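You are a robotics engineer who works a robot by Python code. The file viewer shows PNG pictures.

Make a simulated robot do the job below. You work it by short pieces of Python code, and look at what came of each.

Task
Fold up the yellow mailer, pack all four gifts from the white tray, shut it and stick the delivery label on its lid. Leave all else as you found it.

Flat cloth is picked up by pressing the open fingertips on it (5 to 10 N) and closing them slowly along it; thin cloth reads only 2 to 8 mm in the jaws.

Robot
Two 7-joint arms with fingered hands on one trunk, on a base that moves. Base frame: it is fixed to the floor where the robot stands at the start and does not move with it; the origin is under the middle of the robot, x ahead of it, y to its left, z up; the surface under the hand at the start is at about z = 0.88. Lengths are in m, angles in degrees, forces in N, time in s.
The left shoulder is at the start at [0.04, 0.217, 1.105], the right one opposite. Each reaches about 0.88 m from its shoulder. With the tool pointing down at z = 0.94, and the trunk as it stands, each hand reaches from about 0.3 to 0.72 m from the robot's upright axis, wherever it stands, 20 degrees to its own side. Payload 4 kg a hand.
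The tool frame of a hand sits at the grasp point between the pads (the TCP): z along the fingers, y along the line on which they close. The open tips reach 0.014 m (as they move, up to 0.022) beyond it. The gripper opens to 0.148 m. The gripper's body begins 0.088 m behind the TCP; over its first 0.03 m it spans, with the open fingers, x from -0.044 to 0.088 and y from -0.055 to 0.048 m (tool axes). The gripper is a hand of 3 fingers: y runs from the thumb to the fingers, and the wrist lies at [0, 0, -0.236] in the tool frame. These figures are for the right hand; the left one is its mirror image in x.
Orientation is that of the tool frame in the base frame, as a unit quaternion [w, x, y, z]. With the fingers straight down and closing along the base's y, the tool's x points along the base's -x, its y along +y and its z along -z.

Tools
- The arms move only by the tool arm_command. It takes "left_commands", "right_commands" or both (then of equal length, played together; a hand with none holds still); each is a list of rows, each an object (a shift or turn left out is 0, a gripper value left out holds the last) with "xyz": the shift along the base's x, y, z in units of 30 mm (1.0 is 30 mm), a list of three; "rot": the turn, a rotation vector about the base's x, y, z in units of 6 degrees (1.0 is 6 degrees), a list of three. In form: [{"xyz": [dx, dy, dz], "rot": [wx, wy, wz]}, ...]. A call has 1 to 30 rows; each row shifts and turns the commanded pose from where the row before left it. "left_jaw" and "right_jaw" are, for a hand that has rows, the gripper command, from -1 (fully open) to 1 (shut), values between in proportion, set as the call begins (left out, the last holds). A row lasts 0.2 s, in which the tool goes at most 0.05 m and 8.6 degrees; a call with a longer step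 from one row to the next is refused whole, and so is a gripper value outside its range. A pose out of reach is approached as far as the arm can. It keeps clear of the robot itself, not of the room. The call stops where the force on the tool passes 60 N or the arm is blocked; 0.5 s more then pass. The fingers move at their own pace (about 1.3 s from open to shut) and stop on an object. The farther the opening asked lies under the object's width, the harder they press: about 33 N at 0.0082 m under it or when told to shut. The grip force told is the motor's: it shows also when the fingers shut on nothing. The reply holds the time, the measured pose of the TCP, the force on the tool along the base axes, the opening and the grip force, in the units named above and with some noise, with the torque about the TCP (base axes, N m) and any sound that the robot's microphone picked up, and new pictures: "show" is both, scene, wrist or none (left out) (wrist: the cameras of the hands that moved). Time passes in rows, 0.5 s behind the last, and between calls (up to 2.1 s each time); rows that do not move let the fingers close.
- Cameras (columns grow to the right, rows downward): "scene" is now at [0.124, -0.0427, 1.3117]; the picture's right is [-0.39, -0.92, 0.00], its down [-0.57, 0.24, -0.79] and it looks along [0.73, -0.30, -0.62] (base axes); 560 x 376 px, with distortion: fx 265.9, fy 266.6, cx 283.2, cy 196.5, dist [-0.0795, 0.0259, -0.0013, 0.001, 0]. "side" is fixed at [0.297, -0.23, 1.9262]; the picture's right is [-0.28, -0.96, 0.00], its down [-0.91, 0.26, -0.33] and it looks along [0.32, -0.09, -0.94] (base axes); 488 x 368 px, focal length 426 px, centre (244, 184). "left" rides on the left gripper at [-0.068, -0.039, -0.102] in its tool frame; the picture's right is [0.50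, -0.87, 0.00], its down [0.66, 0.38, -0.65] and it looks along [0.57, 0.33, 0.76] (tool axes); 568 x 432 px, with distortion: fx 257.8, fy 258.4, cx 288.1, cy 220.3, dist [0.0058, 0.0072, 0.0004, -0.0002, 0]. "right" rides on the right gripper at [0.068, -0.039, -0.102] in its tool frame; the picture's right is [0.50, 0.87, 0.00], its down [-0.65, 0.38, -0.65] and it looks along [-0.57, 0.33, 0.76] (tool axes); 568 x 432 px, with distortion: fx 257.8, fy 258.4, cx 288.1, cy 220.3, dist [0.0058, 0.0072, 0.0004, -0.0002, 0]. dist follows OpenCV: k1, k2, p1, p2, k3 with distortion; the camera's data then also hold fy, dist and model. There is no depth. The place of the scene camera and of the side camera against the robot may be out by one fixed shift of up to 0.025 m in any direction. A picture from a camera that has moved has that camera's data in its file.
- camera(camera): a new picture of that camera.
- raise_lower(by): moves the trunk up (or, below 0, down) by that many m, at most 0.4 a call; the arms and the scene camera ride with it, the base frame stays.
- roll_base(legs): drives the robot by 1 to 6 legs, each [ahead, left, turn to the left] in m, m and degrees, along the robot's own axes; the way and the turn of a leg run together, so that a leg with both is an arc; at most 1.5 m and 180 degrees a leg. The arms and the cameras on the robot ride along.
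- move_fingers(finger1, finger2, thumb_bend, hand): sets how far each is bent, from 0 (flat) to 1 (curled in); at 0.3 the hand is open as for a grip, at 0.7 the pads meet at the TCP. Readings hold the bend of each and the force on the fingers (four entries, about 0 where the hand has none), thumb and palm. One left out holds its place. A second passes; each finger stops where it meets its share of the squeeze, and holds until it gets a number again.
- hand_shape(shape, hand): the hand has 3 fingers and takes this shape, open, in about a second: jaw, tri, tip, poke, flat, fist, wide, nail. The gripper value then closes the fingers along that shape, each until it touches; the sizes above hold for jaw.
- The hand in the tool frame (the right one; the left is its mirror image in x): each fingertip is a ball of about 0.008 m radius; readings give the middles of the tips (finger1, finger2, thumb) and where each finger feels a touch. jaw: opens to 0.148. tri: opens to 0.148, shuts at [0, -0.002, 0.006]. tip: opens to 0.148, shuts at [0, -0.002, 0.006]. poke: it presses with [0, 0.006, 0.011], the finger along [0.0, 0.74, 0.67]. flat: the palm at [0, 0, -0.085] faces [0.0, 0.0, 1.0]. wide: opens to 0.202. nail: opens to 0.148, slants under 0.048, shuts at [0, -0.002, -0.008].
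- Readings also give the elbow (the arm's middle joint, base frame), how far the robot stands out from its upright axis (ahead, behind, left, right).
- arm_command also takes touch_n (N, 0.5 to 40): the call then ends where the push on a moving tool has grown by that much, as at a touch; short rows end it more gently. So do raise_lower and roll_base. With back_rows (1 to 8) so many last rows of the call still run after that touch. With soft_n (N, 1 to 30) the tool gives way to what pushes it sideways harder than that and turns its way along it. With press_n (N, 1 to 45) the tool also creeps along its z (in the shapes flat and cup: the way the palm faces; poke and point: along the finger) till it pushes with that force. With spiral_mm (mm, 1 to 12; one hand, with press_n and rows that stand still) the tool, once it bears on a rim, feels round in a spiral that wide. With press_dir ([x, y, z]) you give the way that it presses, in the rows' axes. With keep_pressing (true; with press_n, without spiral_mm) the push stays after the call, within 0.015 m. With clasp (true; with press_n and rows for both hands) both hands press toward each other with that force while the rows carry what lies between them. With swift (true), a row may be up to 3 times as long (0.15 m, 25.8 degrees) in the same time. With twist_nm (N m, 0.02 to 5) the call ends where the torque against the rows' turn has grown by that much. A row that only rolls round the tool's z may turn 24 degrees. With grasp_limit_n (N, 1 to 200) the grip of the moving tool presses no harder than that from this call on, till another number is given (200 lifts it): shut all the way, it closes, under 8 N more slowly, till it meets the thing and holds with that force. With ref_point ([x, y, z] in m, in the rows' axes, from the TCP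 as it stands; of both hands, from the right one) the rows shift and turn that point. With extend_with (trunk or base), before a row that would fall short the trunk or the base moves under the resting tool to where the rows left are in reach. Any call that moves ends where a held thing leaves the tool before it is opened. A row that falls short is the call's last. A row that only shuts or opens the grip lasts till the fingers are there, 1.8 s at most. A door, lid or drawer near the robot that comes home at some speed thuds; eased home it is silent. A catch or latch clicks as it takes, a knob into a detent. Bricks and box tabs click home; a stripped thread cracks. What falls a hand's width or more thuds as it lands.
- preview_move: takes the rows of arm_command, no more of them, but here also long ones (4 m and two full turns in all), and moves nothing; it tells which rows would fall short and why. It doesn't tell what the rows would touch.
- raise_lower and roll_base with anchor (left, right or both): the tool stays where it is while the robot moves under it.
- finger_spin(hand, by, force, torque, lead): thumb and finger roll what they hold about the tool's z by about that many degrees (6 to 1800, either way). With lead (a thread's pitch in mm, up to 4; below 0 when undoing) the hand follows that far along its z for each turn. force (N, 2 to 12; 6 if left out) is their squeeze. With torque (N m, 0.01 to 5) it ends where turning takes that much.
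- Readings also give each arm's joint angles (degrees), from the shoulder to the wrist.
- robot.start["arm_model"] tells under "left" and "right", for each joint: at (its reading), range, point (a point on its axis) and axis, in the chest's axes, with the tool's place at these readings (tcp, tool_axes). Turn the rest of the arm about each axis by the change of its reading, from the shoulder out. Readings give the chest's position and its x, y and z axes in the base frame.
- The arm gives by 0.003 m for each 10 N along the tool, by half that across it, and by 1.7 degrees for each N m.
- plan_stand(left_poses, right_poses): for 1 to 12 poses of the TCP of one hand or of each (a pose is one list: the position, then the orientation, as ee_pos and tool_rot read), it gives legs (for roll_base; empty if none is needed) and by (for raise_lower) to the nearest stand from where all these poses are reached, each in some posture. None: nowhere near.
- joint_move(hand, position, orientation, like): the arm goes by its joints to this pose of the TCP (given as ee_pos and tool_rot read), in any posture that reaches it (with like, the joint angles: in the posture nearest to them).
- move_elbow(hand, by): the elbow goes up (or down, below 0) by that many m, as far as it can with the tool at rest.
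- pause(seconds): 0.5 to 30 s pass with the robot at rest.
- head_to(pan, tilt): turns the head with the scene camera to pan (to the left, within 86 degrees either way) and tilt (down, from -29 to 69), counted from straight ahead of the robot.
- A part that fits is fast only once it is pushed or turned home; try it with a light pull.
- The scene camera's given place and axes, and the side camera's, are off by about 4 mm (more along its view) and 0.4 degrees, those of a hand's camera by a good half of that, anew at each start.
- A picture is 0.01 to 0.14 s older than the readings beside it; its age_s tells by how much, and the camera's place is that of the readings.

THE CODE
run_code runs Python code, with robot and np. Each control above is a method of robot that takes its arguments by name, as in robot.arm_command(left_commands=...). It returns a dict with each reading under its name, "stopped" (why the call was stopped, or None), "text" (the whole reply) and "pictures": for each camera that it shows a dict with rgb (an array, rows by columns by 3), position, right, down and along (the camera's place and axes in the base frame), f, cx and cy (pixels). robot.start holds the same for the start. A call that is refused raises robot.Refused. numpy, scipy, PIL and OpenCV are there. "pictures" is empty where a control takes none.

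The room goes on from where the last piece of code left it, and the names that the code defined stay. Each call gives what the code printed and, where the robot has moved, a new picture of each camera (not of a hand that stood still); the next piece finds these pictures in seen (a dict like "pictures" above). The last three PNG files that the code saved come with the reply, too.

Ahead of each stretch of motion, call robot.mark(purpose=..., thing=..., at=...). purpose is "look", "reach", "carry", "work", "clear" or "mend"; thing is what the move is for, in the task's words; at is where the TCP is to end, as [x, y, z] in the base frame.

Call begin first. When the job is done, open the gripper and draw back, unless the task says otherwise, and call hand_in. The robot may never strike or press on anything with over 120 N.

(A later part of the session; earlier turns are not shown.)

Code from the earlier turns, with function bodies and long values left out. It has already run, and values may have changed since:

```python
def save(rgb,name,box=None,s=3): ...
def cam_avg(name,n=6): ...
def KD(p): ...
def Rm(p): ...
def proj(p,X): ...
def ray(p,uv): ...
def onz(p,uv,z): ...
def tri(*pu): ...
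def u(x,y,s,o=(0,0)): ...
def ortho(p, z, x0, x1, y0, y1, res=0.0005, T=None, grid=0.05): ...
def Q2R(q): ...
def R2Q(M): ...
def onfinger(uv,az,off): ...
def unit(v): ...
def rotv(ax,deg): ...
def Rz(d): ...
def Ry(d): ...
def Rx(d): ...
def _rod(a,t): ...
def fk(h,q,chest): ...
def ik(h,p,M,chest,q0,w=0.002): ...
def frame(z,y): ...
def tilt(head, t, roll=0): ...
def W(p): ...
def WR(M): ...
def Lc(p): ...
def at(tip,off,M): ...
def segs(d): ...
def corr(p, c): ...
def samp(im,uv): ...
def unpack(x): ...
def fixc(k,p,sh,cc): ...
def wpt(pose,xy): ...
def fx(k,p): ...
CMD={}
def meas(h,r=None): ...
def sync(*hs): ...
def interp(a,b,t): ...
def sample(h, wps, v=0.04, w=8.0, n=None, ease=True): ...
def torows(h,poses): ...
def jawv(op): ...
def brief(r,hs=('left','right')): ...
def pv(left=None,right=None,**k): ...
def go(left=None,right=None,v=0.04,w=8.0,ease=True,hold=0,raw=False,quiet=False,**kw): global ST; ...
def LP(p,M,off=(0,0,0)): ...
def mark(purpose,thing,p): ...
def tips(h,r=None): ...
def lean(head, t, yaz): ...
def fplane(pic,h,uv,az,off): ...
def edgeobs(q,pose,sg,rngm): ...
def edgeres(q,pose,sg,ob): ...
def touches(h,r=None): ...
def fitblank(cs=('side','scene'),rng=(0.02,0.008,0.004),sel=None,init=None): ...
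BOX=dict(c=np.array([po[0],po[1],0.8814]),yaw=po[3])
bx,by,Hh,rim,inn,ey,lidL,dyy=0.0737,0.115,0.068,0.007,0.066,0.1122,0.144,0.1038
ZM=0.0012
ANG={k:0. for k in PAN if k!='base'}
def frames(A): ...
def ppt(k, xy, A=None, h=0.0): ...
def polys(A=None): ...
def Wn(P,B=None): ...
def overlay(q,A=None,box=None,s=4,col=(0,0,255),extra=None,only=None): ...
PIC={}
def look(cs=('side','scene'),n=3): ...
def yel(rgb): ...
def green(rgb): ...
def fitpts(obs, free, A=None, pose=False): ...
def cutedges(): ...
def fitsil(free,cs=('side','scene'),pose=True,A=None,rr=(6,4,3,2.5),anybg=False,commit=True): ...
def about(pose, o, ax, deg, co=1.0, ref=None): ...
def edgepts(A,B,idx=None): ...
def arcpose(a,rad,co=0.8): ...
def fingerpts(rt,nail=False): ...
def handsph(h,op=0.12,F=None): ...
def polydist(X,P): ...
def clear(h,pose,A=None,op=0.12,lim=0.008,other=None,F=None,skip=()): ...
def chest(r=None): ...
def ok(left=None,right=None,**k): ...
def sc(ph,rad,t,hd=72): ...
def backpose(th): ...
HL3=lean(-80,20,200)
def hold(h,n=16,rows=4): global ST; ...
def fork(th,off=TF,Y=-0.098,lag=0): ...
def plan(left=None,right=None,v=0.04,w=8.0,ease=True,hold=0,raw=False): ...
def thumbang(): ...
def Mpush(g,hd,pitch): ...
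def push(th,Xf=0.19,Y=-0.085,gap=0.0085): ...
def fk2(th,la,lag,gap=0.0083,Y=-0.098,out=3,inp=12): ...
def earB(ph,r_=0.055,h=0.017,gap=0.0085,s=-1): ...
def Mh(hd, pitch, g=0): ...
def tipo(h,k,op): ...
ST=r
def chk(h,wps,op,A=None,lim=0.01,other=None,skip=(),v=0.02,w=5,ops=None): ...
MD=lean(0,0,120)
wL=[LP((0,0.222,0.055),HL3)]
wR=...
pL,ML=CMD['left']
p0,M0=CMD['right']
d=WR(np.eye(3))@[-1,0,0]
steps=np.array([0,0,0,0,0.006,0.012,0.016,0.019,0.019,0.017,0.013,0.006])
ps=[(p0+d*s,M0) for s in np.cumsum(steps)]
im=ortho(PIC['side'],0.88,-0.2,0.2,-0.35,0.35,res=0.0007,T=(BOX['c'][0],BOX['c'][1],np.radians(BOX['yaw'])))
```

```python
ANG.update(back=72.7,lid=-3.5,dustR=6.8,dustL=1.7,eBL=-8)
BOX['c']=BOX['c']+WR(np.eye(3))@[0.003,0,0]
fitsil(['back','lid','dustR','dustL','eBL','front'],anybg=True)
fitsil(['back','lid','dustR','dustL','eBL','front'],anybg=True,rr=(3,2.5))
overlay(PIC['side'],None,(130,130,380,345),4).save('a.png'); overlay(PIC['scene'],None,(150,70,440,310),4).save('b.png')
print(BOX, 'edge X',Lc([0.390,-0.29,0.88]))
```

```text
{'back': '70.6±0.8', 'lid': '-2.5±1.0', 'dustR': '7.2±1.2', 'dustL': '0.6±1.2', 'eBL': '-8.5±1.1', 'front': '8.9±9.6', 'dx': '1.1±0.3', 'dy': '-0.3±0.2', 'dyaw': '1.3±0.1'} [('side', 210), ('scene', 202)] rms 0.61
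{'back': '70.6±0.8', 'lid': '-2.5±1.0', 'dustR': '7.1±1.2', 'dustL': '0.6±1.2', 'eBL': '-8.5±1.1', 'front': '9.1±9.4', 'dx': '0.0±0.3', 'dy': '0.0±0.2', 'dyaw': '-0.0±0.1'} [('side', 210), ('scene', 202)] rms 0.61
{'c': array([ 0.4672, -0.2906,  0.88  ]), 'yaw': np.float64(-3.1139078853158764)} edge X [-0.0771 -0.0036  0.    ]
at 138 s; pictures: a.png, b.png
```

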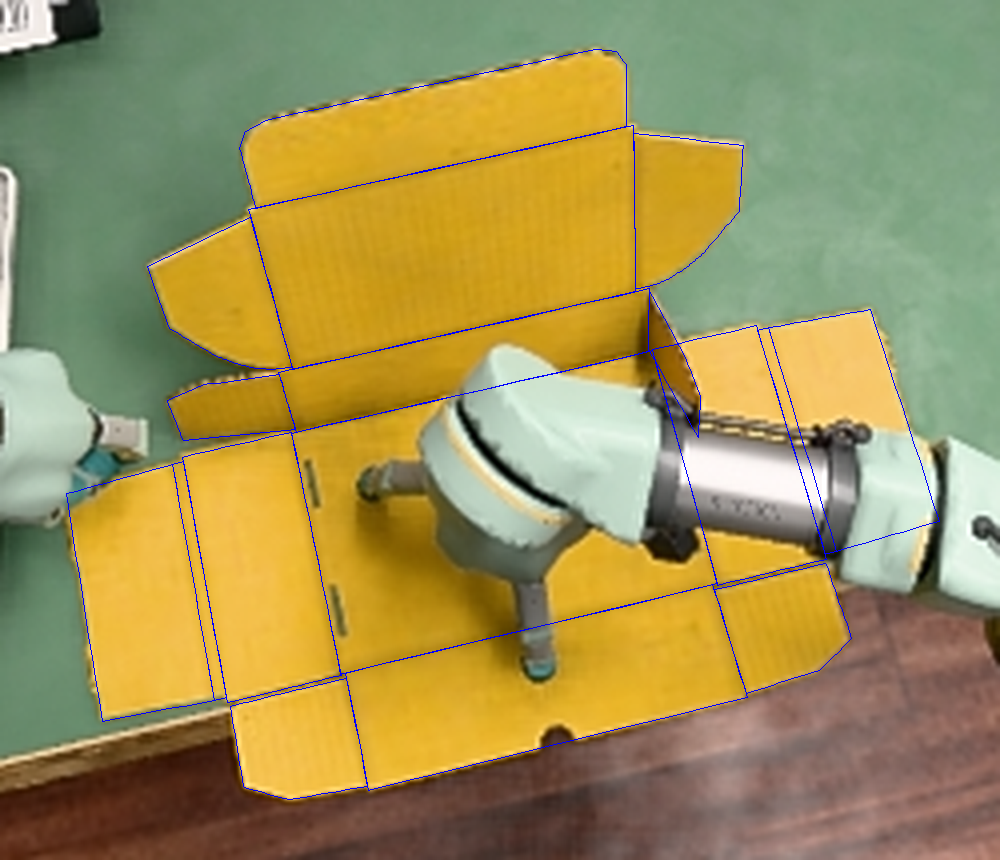

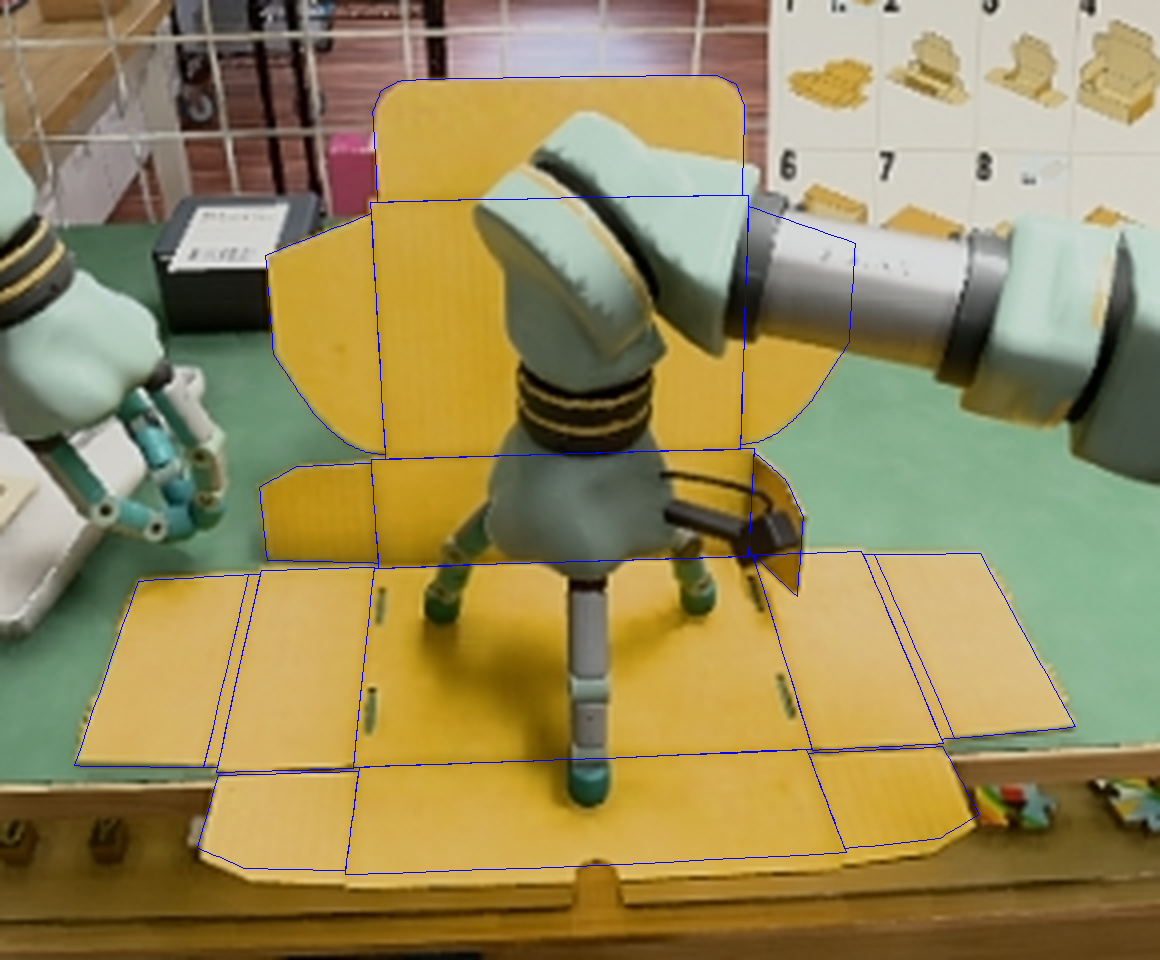

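```python
ANG['front']=0.
p0,M0=CMD['right']; d=WR(np.eye(3))@[-1,0,0]
steps=np.array([0.003,0.006,0.007,0.007,0.006,0.003]); print(steps.sum())
ps=[(p0+d*s,M0) for s in np.cumsum(steps)]
ok(right=ps,raw=True)
mark('work','yellow mailer',ps[-1][0])
r=go(right=ps,raw=True,press_n=11,press_dir=[0,0,-1]); sync('right'); print(touches('right'))
BOX['c']=BOX['c']+d*0.028
look(); fitsil(['back','lid','dustR','dustL','eBL'],rr=(8,6,4,3,2.5))
overlay(PIC['side'],None,(130,130,380,355),4).save('a.png'); overlay(PIC['scene'],None,(140,70,450,330),4).save('b.png')
print(BOX, 'edge X',Lc([0.390,-0.29,0.88]))
```

```text
0.032
preview 6 rows: every row is in reach
right fingertips at the last pose, as now bent (base frame): [[0.336, -0.284, 0.883], [0.461, -0.22, 0.884], [0.453, -0.361, 0.884]]
t 139.8 stopped: None
  left L [0.0775 0.2224 0.0495] err [-0.5  0.8  1.1] 0.2deg F [-0.1, 0.1, 0.7] ff [0.0, 0.0, 0.0, 0.1, 0.1, 0.0] op 0.0 q [87, 37, -75, 70, -117, 108, 22]
  right L [-0.0452  0.0023  0.0144] err [ 2.7  0.6 -1.7] 0.5deg F [3.5, 0.6, 11.6] ff [2.0, 4.0, 0.0, 0.0, 5.8, 0.0] op 0.1478 q [92, 13, -88, 90, -126, 113, 98]
  > right_touch: [[0.071, 0.0415, 0.0117], [-0.0722, 0.0406, 0.0122], [0.0003, -0.0836, 0.0111]]
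  > right joints allow a turn about the tool's z of: [100.0, -270.0]
[(0, [-0.1273, 0.003, 0.0018], [-0.0003, 0.0005, 0.0057]), (1, [-0.0026, 0.0735, 0.0026], [0.0003, 0.0, 0.006]), (2, [-0.0037, -0.0704, 0.0038], [0.0001, -0.0019, 0.0051])]
{'back': '70.9±0.7', 'lid': '-3.5±1.0', 'dustR': '6.7±1.1', 'dustL': '1.1±1.2', 'eBL': '-7.4±1.1', 'dx': '7.7±0.3', 'dy': '0.4±0.2', 'dyaw': '0.2±0.1'} [('side', 189), ('scene', 130)] rms 0.47
{'c': array([ 0.4469, -0.2887,  0.88  ]), 'yaw': np.float64(-2.959641851644833)} edge X [-0.0568 -0.0043  0.    ]
at 140 s; pictures: scene, right, side, a.png, b.png
```

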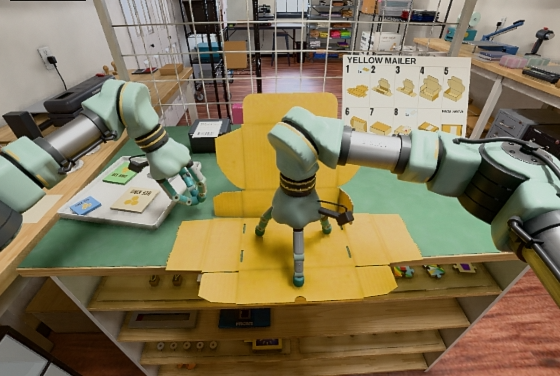

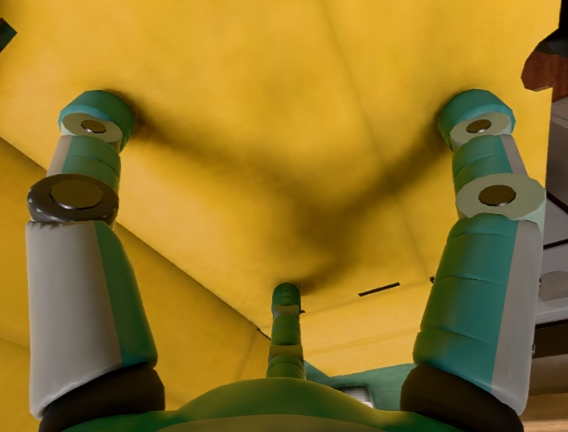

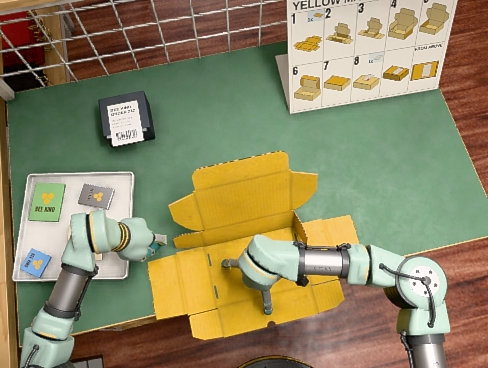

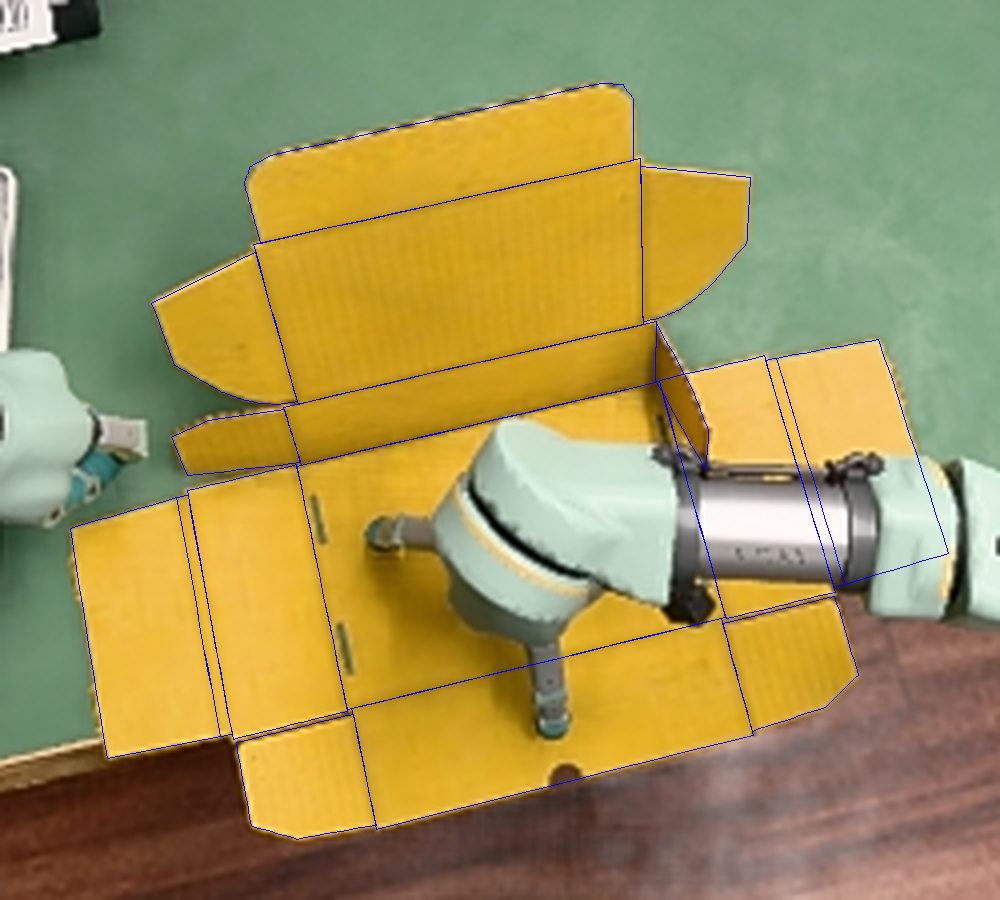

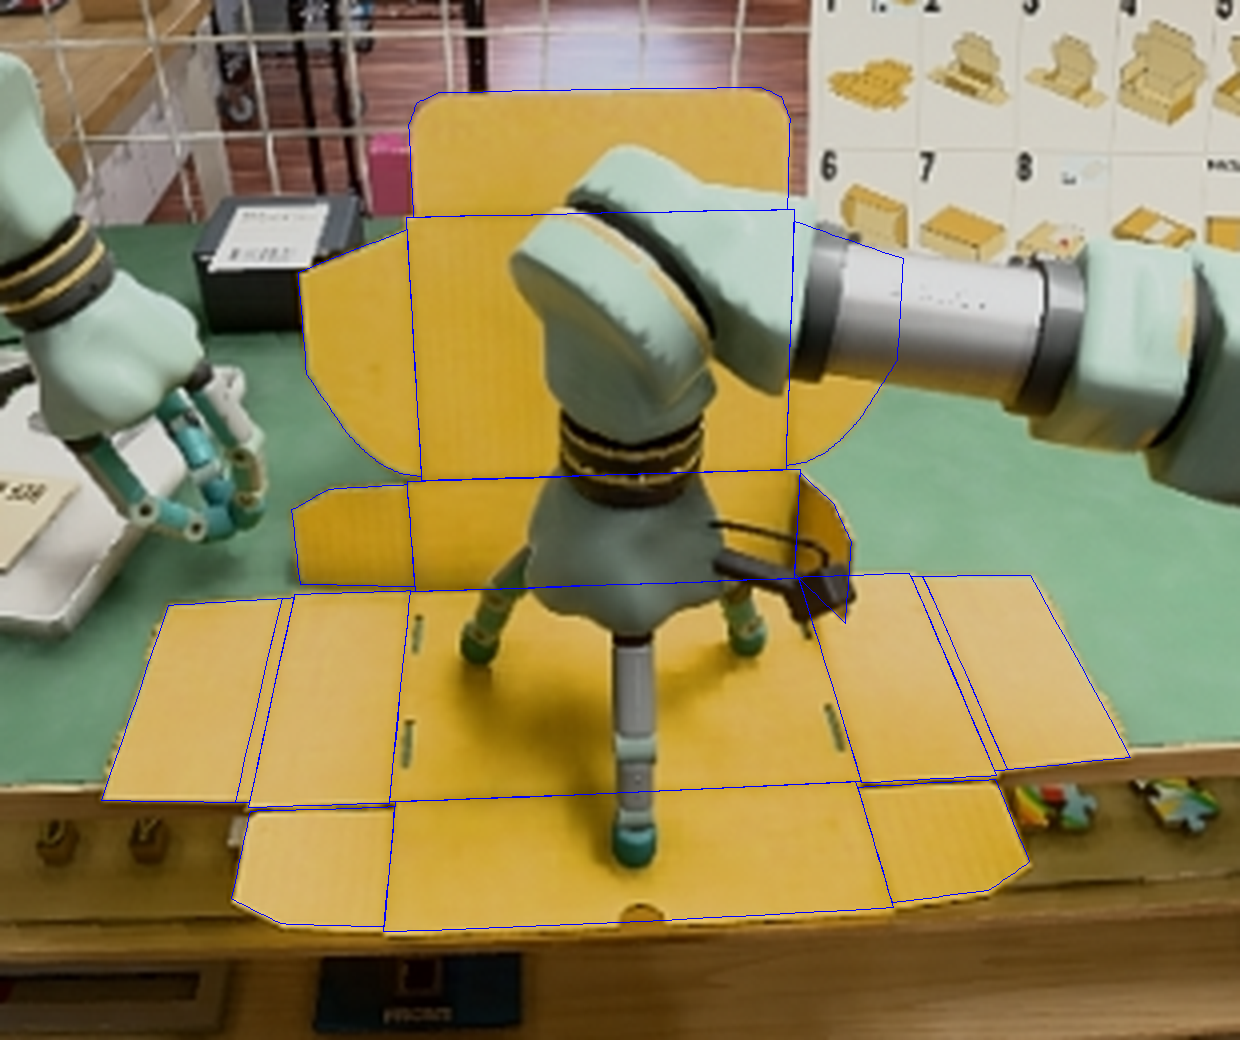

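```python
p0,M0=CMD['right']; d=WR(np.eye(3))@[-1,0,0]
steps=np.array([0.003,0.006,0.006,0.006,0.004]); print(steps.sum())
ps=[(p0+d*s,M0) for s in np.cumsum(steps)]
ok(right=ps,raw=True)
mark('work','yellow mailer',ps[-1][0])
r=go(right=ps,raw=True,press_n=11,press_dir=[0,0,-1]); sync('right'); print(touches('right'))
BOX['c']=BOX['c']+d*0.016
look(); fitsil(['back','lid','dustR','dustL','eBL'],rr=(8,6,4,3,2.5))
im=ortho(PIC['side'],0.88,-0.2,0.2,-0.35,0.35,res=0.0005,T=(BOX['c'][0],BOX['c'][1],np.radians(BOX['yaw']))); im.save('o.png')
print(BOX, 'edge X',Lc([0.390,-0.29,0.88]))
```

```text
0.025
preview 5 rows: every row is in reach
right fingertips at the last pose, as now bent (base frame): [[0.31, -0.282, 0.883], [0.437, -0.218, 0.883], [0.428, -0.36, 0.883]]
t 141.2 stopped: None
  left L [0.0986 0.2212 0.0494] err [-0.3  0.6  1. ] 0.3deg F [-0.4, 1.2, -0.3] ff [0.0, 0.1, 0.1, 0.0, 0.2, 0.0] op 0.0 q [87, 37, -75, 70, -117, 108, 22]
  right L [-0.0507  0.0011  0.015 ] err [-0.9 -0.5  0.6] 0.0deg F [4.2, -0.1, 10.7] ff [2.2, 3.9, 0.0, 0.0, 4.0, 0.1] op 0.1469 q [92, 15, -87, 97, -126, 113, 102]
  > right_touch: [[0.0695, 0.0408, 0.0135], [-0.0717, 0.0429, 0.012], [0.0017, -0.0832, 0.012]]
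  > right joints allow a turn about the tool's z of: [90.0, -280.0]
[(0, [-0.1312, 0.0021, 0.0006], [-0.001, -0.0001, 0.0076]), (1, [-0.0096, 0.0738, 0.0034], [0.0, 0.0028, 0.0065]), (2, [-0.0109, -0.0721, 0.0035], [0.0015, -0.0015, 0.006])]
{'back': '70.4±0.7', 'lid': '-4.0±0.9', 'dustR': '6.5±1.1', 'dustL': '1.2±1.1', 'eBL': '-7.2±1.1', 'dx': '-3.9±0.3', 'dy': '-0.1±0.2', 'dyaw': '0.1±0.1'} [('side', 187), ('scene', 129)] rms 0.51
{'c': array([ 0.427, -0.288,  0.88 ]), 'yaw': np.float64(-2.891272978708136)} edge X [-0.0369 -0.0039  0.    ]
at 141 s; pictures: scene, right, side, o.png
```

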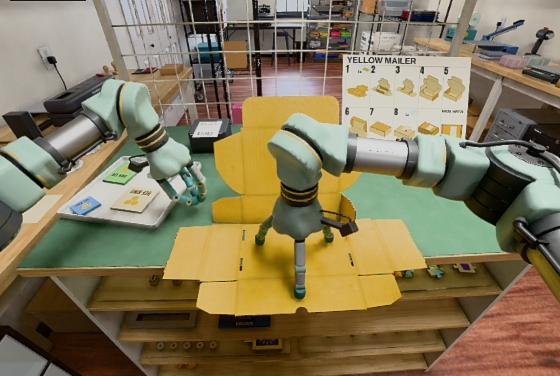

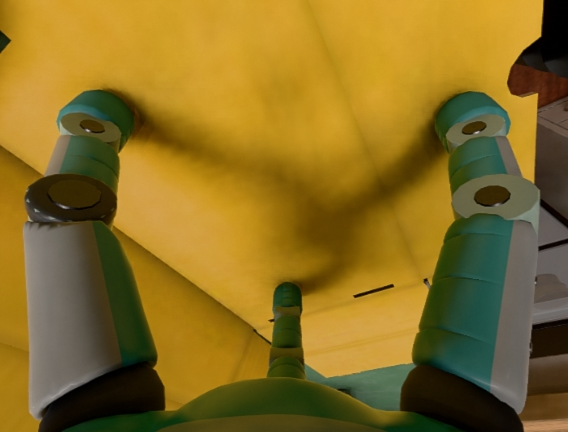

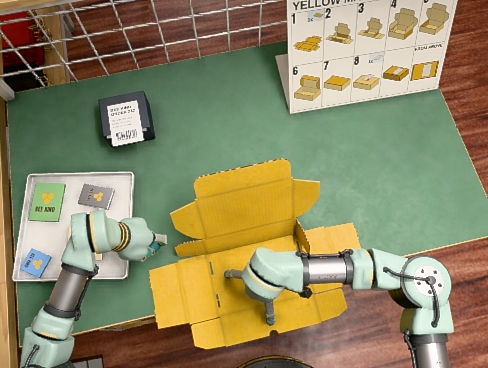

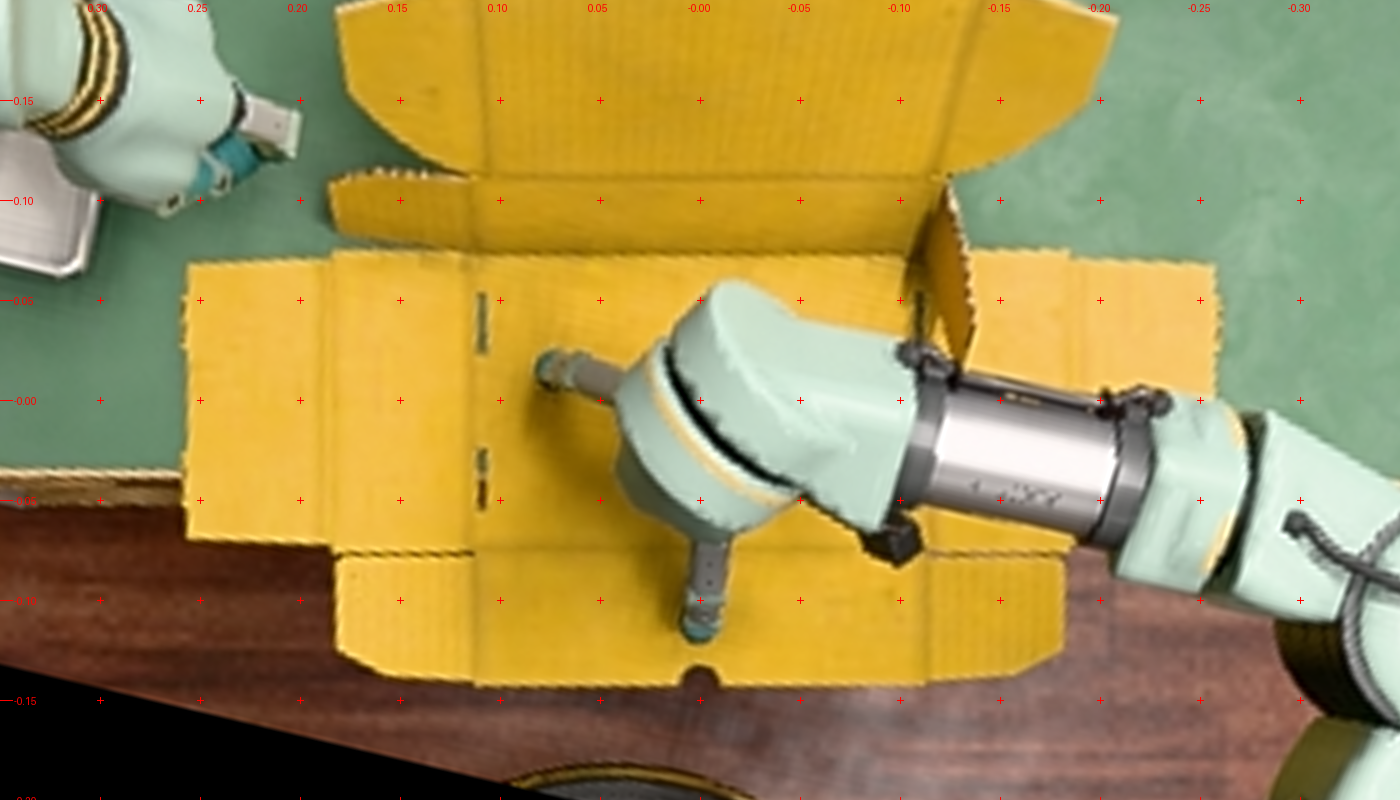

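```python
EDGE=W((-0.0355,0,0)); EN=Rz(-3.36)@np.array([1.,0,0])
_clear0=clear
def clear(h,pose,A=None,op=0.12,lim=0.008,other=None,F=None,skip=()):
    o={k:v for k,v in _clear0(h,pose,A,op,lim,other,F,skip).items() if not k.endswith('-table')}
    nm,C,rad=handsph(h,op,F); Xw=C@pose[1].T+pose[0]; a=-(Xw-EDGE)@EN; b=Xw[:,2]-0.88
    d=np.where((a>0)&(b>0),np.hypot(a,b),np.maximum(a,b))-rad
    for n_,d_ in zip(nm,d):
        if d_<lim: o[n_+'-table']=min(o.get(n_+'-table',99),int(round(d_*1000)))
    return o
OPF=0.10; TT=tipo('right','th',OPF)
def frontW(th,Y=-0.075,r_=0.053,gap=0.0088):
    f=np.clip(th/137,0,1); b=ppt('front',(-bx-r_,Y),dict(ANG,front=th),-gap)
    return LP(b,Mh(66-4*f,13+20*f,8),TT)
HLc=lean(-80,22,200); pH=LP((0.022,0.058,0.0165),HLc)
for th in (0,15,30,60,90,115,137):
    p=frontW(th); q,e,a=ik('right',*p,chest(),[20,35,-30,130,-120,60,110]); print(th,Lc(p[0]).round(3),q.round().astype(int).tolist(),round(e*1000),clear('right',p,dict(ANG,front=th),OPF,0.004,(pH,0.0)))
print(clear('left',pH,dict(ANG,front=137),0.0,0.025))
M0_=Mh(66,13,8)
wR=[(CMD['right'][0]+[0,0,0.035],CMD['right'][1]),LP((-0.09,-0.085,0.05),Mh(80,58,30),TT),LP((-0.158,-0.095,0.022),Mh(68,24,12),TT),LP((-0.163,-0.095,-0.017),M0_,TT),LP((-0.135,-0.08,-0.022),M0_,TT)]
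chk('right',wR,0.1,ops=lambda f:max(OPF,0.148-f*0.25))
wL=[LP((0.04,0.215,0.06),HL3),LP((0.012,0.14,0.055),HLc),LP((0.02,0.07,0.04),HLc),LP((0.022,0.058,0.021),HLc)]
chk('left',wL,0.0)
ps=plan(wL,wR,v=0.035,w=8); 
for a,b in zip(ps['left'],ps['right']): print({k:v for k,v in clear('right',b,None,0.12,-1,(a,0.0)).items()},end=' ')
pv(left=wL,right=wR,v=0.035,w=8)
```

```text
0 [-0.131 -0.065  0.05 ] [10, 40, -11, 139, -115, 62, 133] 0 {'thm-front': -10, 'thd-front': -4, 'thT-front': 0, 'thm-eFR': -6}
15 [-0.131 -0.063  0.063] [14, 41, -12, 141, -119, 66, 138] 0 {'thm-front': -6, 'thd-front': -3, 'thT-front': 0, 'thm-eFR': -4}
30 [-0.127 -0.061  0.077] [19, 41, -13, 142, -122, 71, 143] 0 {'thm-front': -3, 'thd-front': -1, 'thT-front': 0, 'thm-eFR': 0}
60 [-0.108 -0.057  0.098] [30, 41, -18, 141, -126, 78, 149] 0 {'thm-front': 3, 'thd-front': 1, 'thT-front': 0}
90 [-0.081 -0.054  0.108] [39, 39, -23, 136, -128, 84, 150] 0 {'thd-front': 2, 'thT-front': 0}
115 [-0.056 -0.051  0.106] [45, 38, -27, 131, -130, 87, 149] 0 {'thd-front': 2, 'thT-front': 0}
137 [-0.036 -0.048  0.095] [48, 37, -31, 127, -132, 90, 148] 0 {'thd-front': 3, 'thT-front': 0}
{'f1m-base': 13, 'f1d-base': 1, 'f1T-base': -1, 'f2d-base': 8, 'f2T-base': 4, 'thm-base': 19, 'thd-base': 3, 'thT-base': 1, 'f1p-front': 3, 'f1m-front': 4, 'thm-back': 21, 'f1p-eFL': 10, 'f1m-eFL': 12, 'f1m-table': 16, 'f1d-table': 3, 'f1T-table': 1, 'f2d-table': 10, 'f2T-table': 6, 'thm-table': 21, 'thd-table': 5, 'thT-table': 3}
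right 22 steps; near: {'thm-front': (7, 21), 'thd-front': (10, 21), 'thm-eFR': (8, 21)}
left 13 steps; near: {'f1d-base': (5, 12), 'f1T-base': (3, 12), 'f2T-base': (9, 12), 'thd-base': (8, 12), 'thT-base': (5, 12), 'f1d-table': (8, 12), 'f1T-table': (6, 12), 'thd-table': (10, 12), 'thT-table': (7, 12)}
{} {} {} {} {} {} {} {} {} {} {} {} {} {} {} preview 15 rows: right hand would fall short: row 12 (row 12: joint 4 at its end (1 is at the shoulder); short by 0.012 m and 7.0 degrees; another posture of the arm reaches the last pose; with extend_with the robot looks for a place from which the rows are in reach)
left fingertips at the last pose, as now bent (base frame): [[0.448, -0.229, 0.896], [0.45, -0.238, 0.899], [0.457, -0.23, 0.898]]
right fingertips at the last pose, as now bent (base frame): [[0.218, -0.309, 0.939], [0.344, -0.367, 0.958], [0.284, -0.369, 0.829]]
at 141 s; pictures: scene, side
```

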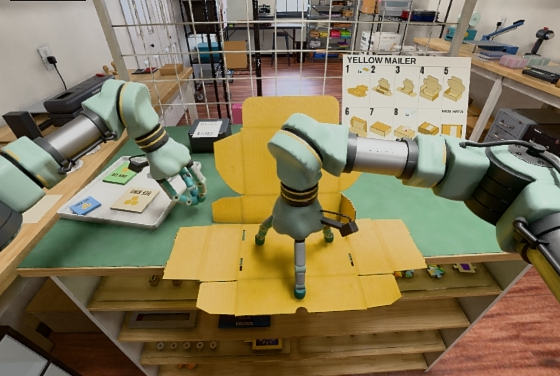

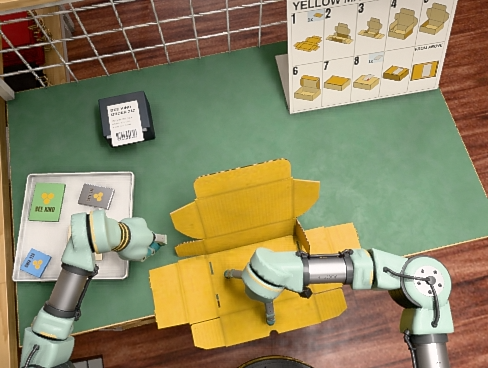

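```python
OPF=0.085; TT=tipo('right','th',OPF)
def frontW(th,Y=-0.092,r_=0.055,gap=0.0088,hd=74):
    f=np.clip(th/137,0,1); b=ppt('front',(-bx-r_,Y),dict(ANG,front=th),-gap)
    return LP(b,Mh(hd-8*f,7+27*f,8),TT)
HLc=lean(-80,22,200); pH=LP((0.03,0.056,0.0165),HLc)
for th in (0,15,30,60,90,115,137):
    p=frontW(th); q,e,a=ik('right',*p,chest(),[20,35,-30,130,-120,60,110]); print(th,Lc(p[0]).round(3),q.round().astype(int).tolist(),round(e*1000),clear('right',p,dict(ANG,front=th),OPF,0.004,(pH,0.0)))
print(clear('left',pH,dict(ANG,front=137),0.0,0.025,skip=('base',)))
M0_=Mh(74,7,8)
wR=[(CMD['right'][0]+[0,0,0.035],CMD['right'][1]),LP((-0.09,-0.10,0.05),Mh(85,58,30),TT),LP((-0.157,-0.11,0.022),Mh(78,22,12),TT),LP((-0.16,-0.11,-0.017),Mh(76,8,8),TT),LP((-0.133,-0.095,-0.02),M0_,TT)]
chk('right',wR,0.1,ops=lambda f:max(OPF,0.148-f*0.25))
wL=[LP((0.04,0.215,0.06),HL3),LP((0.015,0.14,0.055),HLc),LP((0.027,0.068,0.04),HLc),LP((0.03,0.056,0.021),HLc)]
chk('left',wL,0.0)
pv(left=wL,right=wR,v=0.035,w=8)
pv(right=wR+[frontW(t) for t in range(0,138,17)],v=0.035,w=8)
```

```text
0 [-0.135 -0.09   0.043] [6, 40, -6, 129, -93, 65, 107] 0 {'thm-front': 0, 'thd-front': 0, 'thT-front': 0, 'thp-eFR': -2, 'thm-eFR': -2, 'thd-eFR': 0}
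15 [-0.135 -0.087  0.057] [9, 43, -8, 132, -97, 64, 116] 0 {'thm-front': 0, 'thd-front': 0, 'thT-front': 0, 'thp-eFR': 1, 'thm-eFR': -1, 'thd-eFR': 0}
30 [-0.131 -0.085  0.071] [14, 45, -10, 134, -101, 65, 124] 0 {'thm-front': 1, 'thd-front': 0, 'thT-front': 0, 'thm-eFR': 0, 'thd-eFR': 1}
60 [-0.112 -0.08   0.094] [26, 46, -15, 135, -108, 71, 135] 0 {'thm-front': 4, 'thd-front': 0, 'thT-front': 0, 'thm-eFR': 3, 'thd-eFR': 3}
90 [-0.083 -0.075  0.104] [37, 44, -21, 132, -115, 78, 140] 0 {'thd-front': 1, 'thT-front': 0}
115 [-0.057 -0.071  0.101] [44, 42, -26, 127, -120, 84, 141] 0 {'thd-front': 2, 'thT-front': 0}
137 [-0.037 -0.068  0.09 ] [48, 40, -30, 124, -124, 88, 140] 0 {'thd-front': 2, 'thT-front': 0}
{'f1p-front': 11, 'f1m-front': 12, 'thp-back': 18, 'thm-back': 14, 'thd-back': 21, 'thp-lid': 23, 'thm-lid': 24, 'f1p-eFL': 17, 'f1m-eFL': 19, 'f1m-table': 16, 'f1d-table': 3, 'f1T-table': 1, 'f2d-table': 10, 'f2T-table': 6, 'thm-table': 21, 'thd-table': 5, 'thT-table': 3}
right 22 steps; near: {'thd-front': (9, 18), 'thT-front': (8, 18), 'thp-eFR': (8, 21)}
left 13 steps; near: {'f1d-base': (5, 12), 'f1T-base': (3, 12), 'f2T-base': (9, 12), 'thd-base': (8, 12), 'thT-base': (5, 12), 'f1d-table': (8, 12), 'f1T-table': (6, 12), 'thd-table': (10, 12), 'thT-table': (7, 12)}
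preview 15 rows: every row is in reach
left fingertips at the last pose, as now bent (base frame): [[0.456, -0.231, 0.896], [0.458, -0.24, 0.898], [0.465, -0.232, 0.898]]
right fingertips at the last pose, as now bent (base frame): [[0.21, -0.343, 0.935], [0.343, -0.386, 0.954], [0.287, -0.382, 0.823]]
preview 19 rows: every row is in reach
right fingertips at the last pose, as now bent (base frame): [[0.324, -0.303, 0.988], [0.454, -0.356, 1.004], [0.374, -0.397, 0.894]]
at 141 s; pictures: scene, side
```

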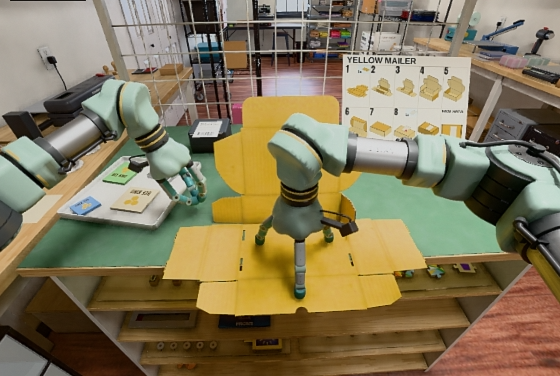

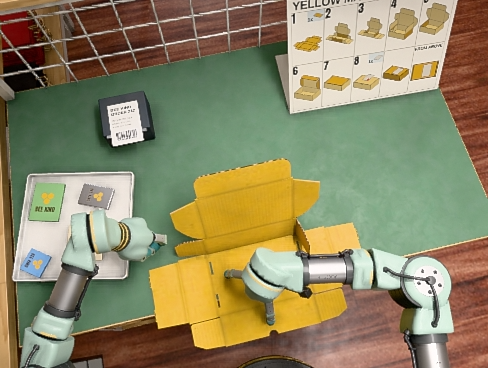

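```python
mark('reach','yellow mailer',wR[-1][0])
r=go(left=wL,right=wR,v=0.035,w=8,right_jaw=jawv(OPF))
mark('work','yellow mailer',pH[0])
hold('left',28,5)
print(Lc(tips('right')).round(4),ST['right_elbow'])
look(); fitsil(['back','lid','dustR','dustL','eBL'])
overlay(PIC['side'],None,(130,140,390,365),4).save('a.png')
```

```text
t 145.5 stopped: None
  left L [0.03   0.0572 0.0227] err [0.1 1.2 1.7] 0.2deg F [-0.7, -0.1, -0.1] ff [0.0, 0.1, 0.0, 0.0, 0.0, 0.1] op 0.0 q [80, 29, -71, 96, -124, 100, 57]
  right L [-0.144  -0.0955  0.0239] err [-4.4 -2.4 -6.5] 0.8deg F [0.1, 1.2, -0.4] ff [0.1, 0.0, 0.1, 0.0, 0.0, 0.0] op 0.0847 q [8, 56, -23, 128, -72, 44, 98]
  > left joints allow a turn about the tool's z of: [230.0, -140.0]
  > right joints allow a turn about the tool's z of: [180.0, -270.0]
t 146.7 stopped: None
  left L [0.0314 0.0569 0.0178] err [0. 0. 0.] 0.0deg F [-1.3, 1.6, 27.9] ff [0.0, 0.1, 0.0, 0.0, 0.1, 0.1] op 0.0001 q [79, 29, -71, 96, -125, 99, 57]
  > left_mean force: [-0.08, 0.86, 13.46]
  > left_still pressing with: 28
  > right_mean force: [-0.22, 0.31, -0.3]
  > left joints allow a turn about the tool's z of: [230.0, -140.0]
[[-0.1873 -0.0751  0.0421]
 [-0.1045 -0.0968  0.055 ]
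 [-0.1373 -0.0963 -0.0263]] [-0.0292, -0.7458, 0.8973]
{'back': '71.2±0.8', 'lid': '-4.9±1.1', 'dustR': '6.2±1.2', 'dustL': '-0.1±1.3', 'eBL': '-5.2±1.8', 'dx': '-0.4±0.3', 'dy': '-0.9±0.2', 'dyaw': '0.1±0.1'} [('side', 154), ('scene', 120)] rms 0.55
at 147 s; pictures: scene, right, left, side, a.png
```

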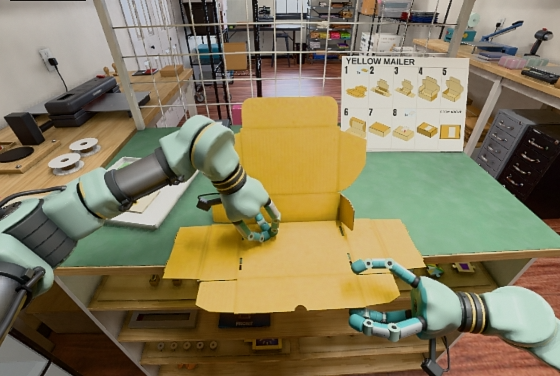

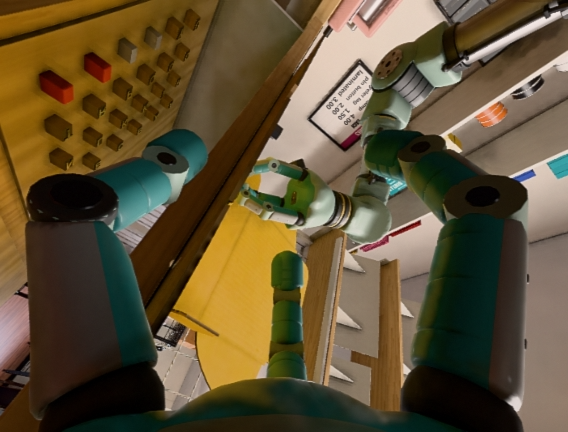

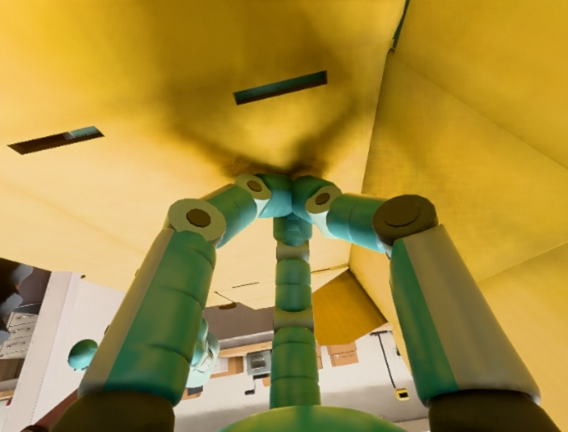

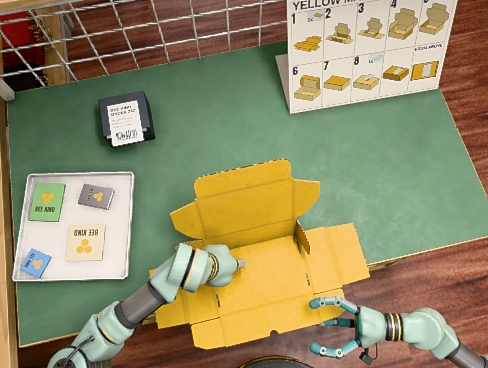

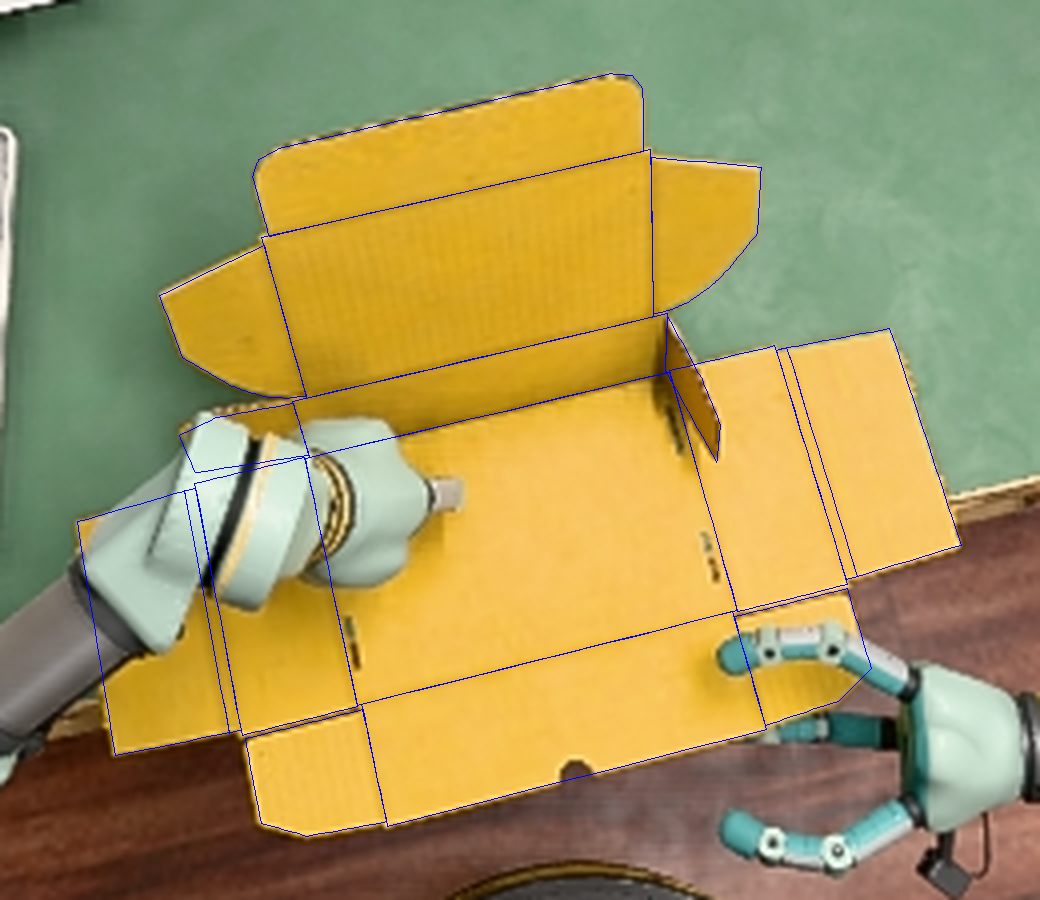

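```python
ths=[-6,4,16,30,45,60,75,90,104,116,126,133,138]
ps=[frontW(t,r_=0.052+0.003*min(1,max(0,t)/90)) for t in ths]
ok(right=ps,raw=True)
mark('work','yellow mailer',ps[-1][0])
r=go(right=ps,raw=True,hold=1); print(Lc(tips('right')).round(4),touches('right'))
ANG['front']=134; look(); 
overlay(PIC['side'],None,(130,140,390,365),4).save('a.png');overlay(PIC['scene'],None,(150,150,450,340),4).save('b.png')
b=Lc(tips('right'))[2]; print('angle from thumb',180-np.degrees(np.arctan2(b[2]-ZM,b[0]+bx))+np.degrees(np.arcsin(0.0088/np.hypot(b[2]-ZM,b[0]+bx))))
```

```text
preview 13 rows: every row is in reach
right fingertips at the last pose, as now bent (base frame): [[0.348, -0.323, 0.976], [0.427, -0.354, 0.986], [0.378, -0.38, 0.918]]
t 150.1 stopped: None
  left L [0.0339 0.0567 0.0183] err [ 2.  -1.1 11.1] 0.8deg F [7.4, -3.9, 26.6] ff [0.0, 0.1, 0.0, 0.1, 0.1, 0.1] op 0.0003 q [79, 29, -71, 97, -125, 98, 57]
  right L [-0.0416 -0.0704  0.0857] err [-5.9 -2.  -3.7] 0.5deg F [-3.3, 1.3, 3.9] ff [0.0, 0.0, 0.0, 0.0, 4.5, 0.1] op 0.0809 q [57, 50, -47, 125, -114, 69, 149]
  > left_still pressing with: 28
  > right_touch: [-, -, [-0.0056, -0.0495, 0.0136]]
  > right joints allow a turn about the tool's z of: [70.0, -330.0]
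[[-0.0779 -0.0378  0.0976]
 [ 0.0032 -0.066   0.1081]
 [-0.0442 -0.0916  0.0437]] [(2, [-0.0366, -0.0895, 0.038], [-0.0058, -0.0028, 0.0073])]
angle from thumb 134.54249260323408
at 150 s; pictures: scene, right, left, side, a.png, b.png
```

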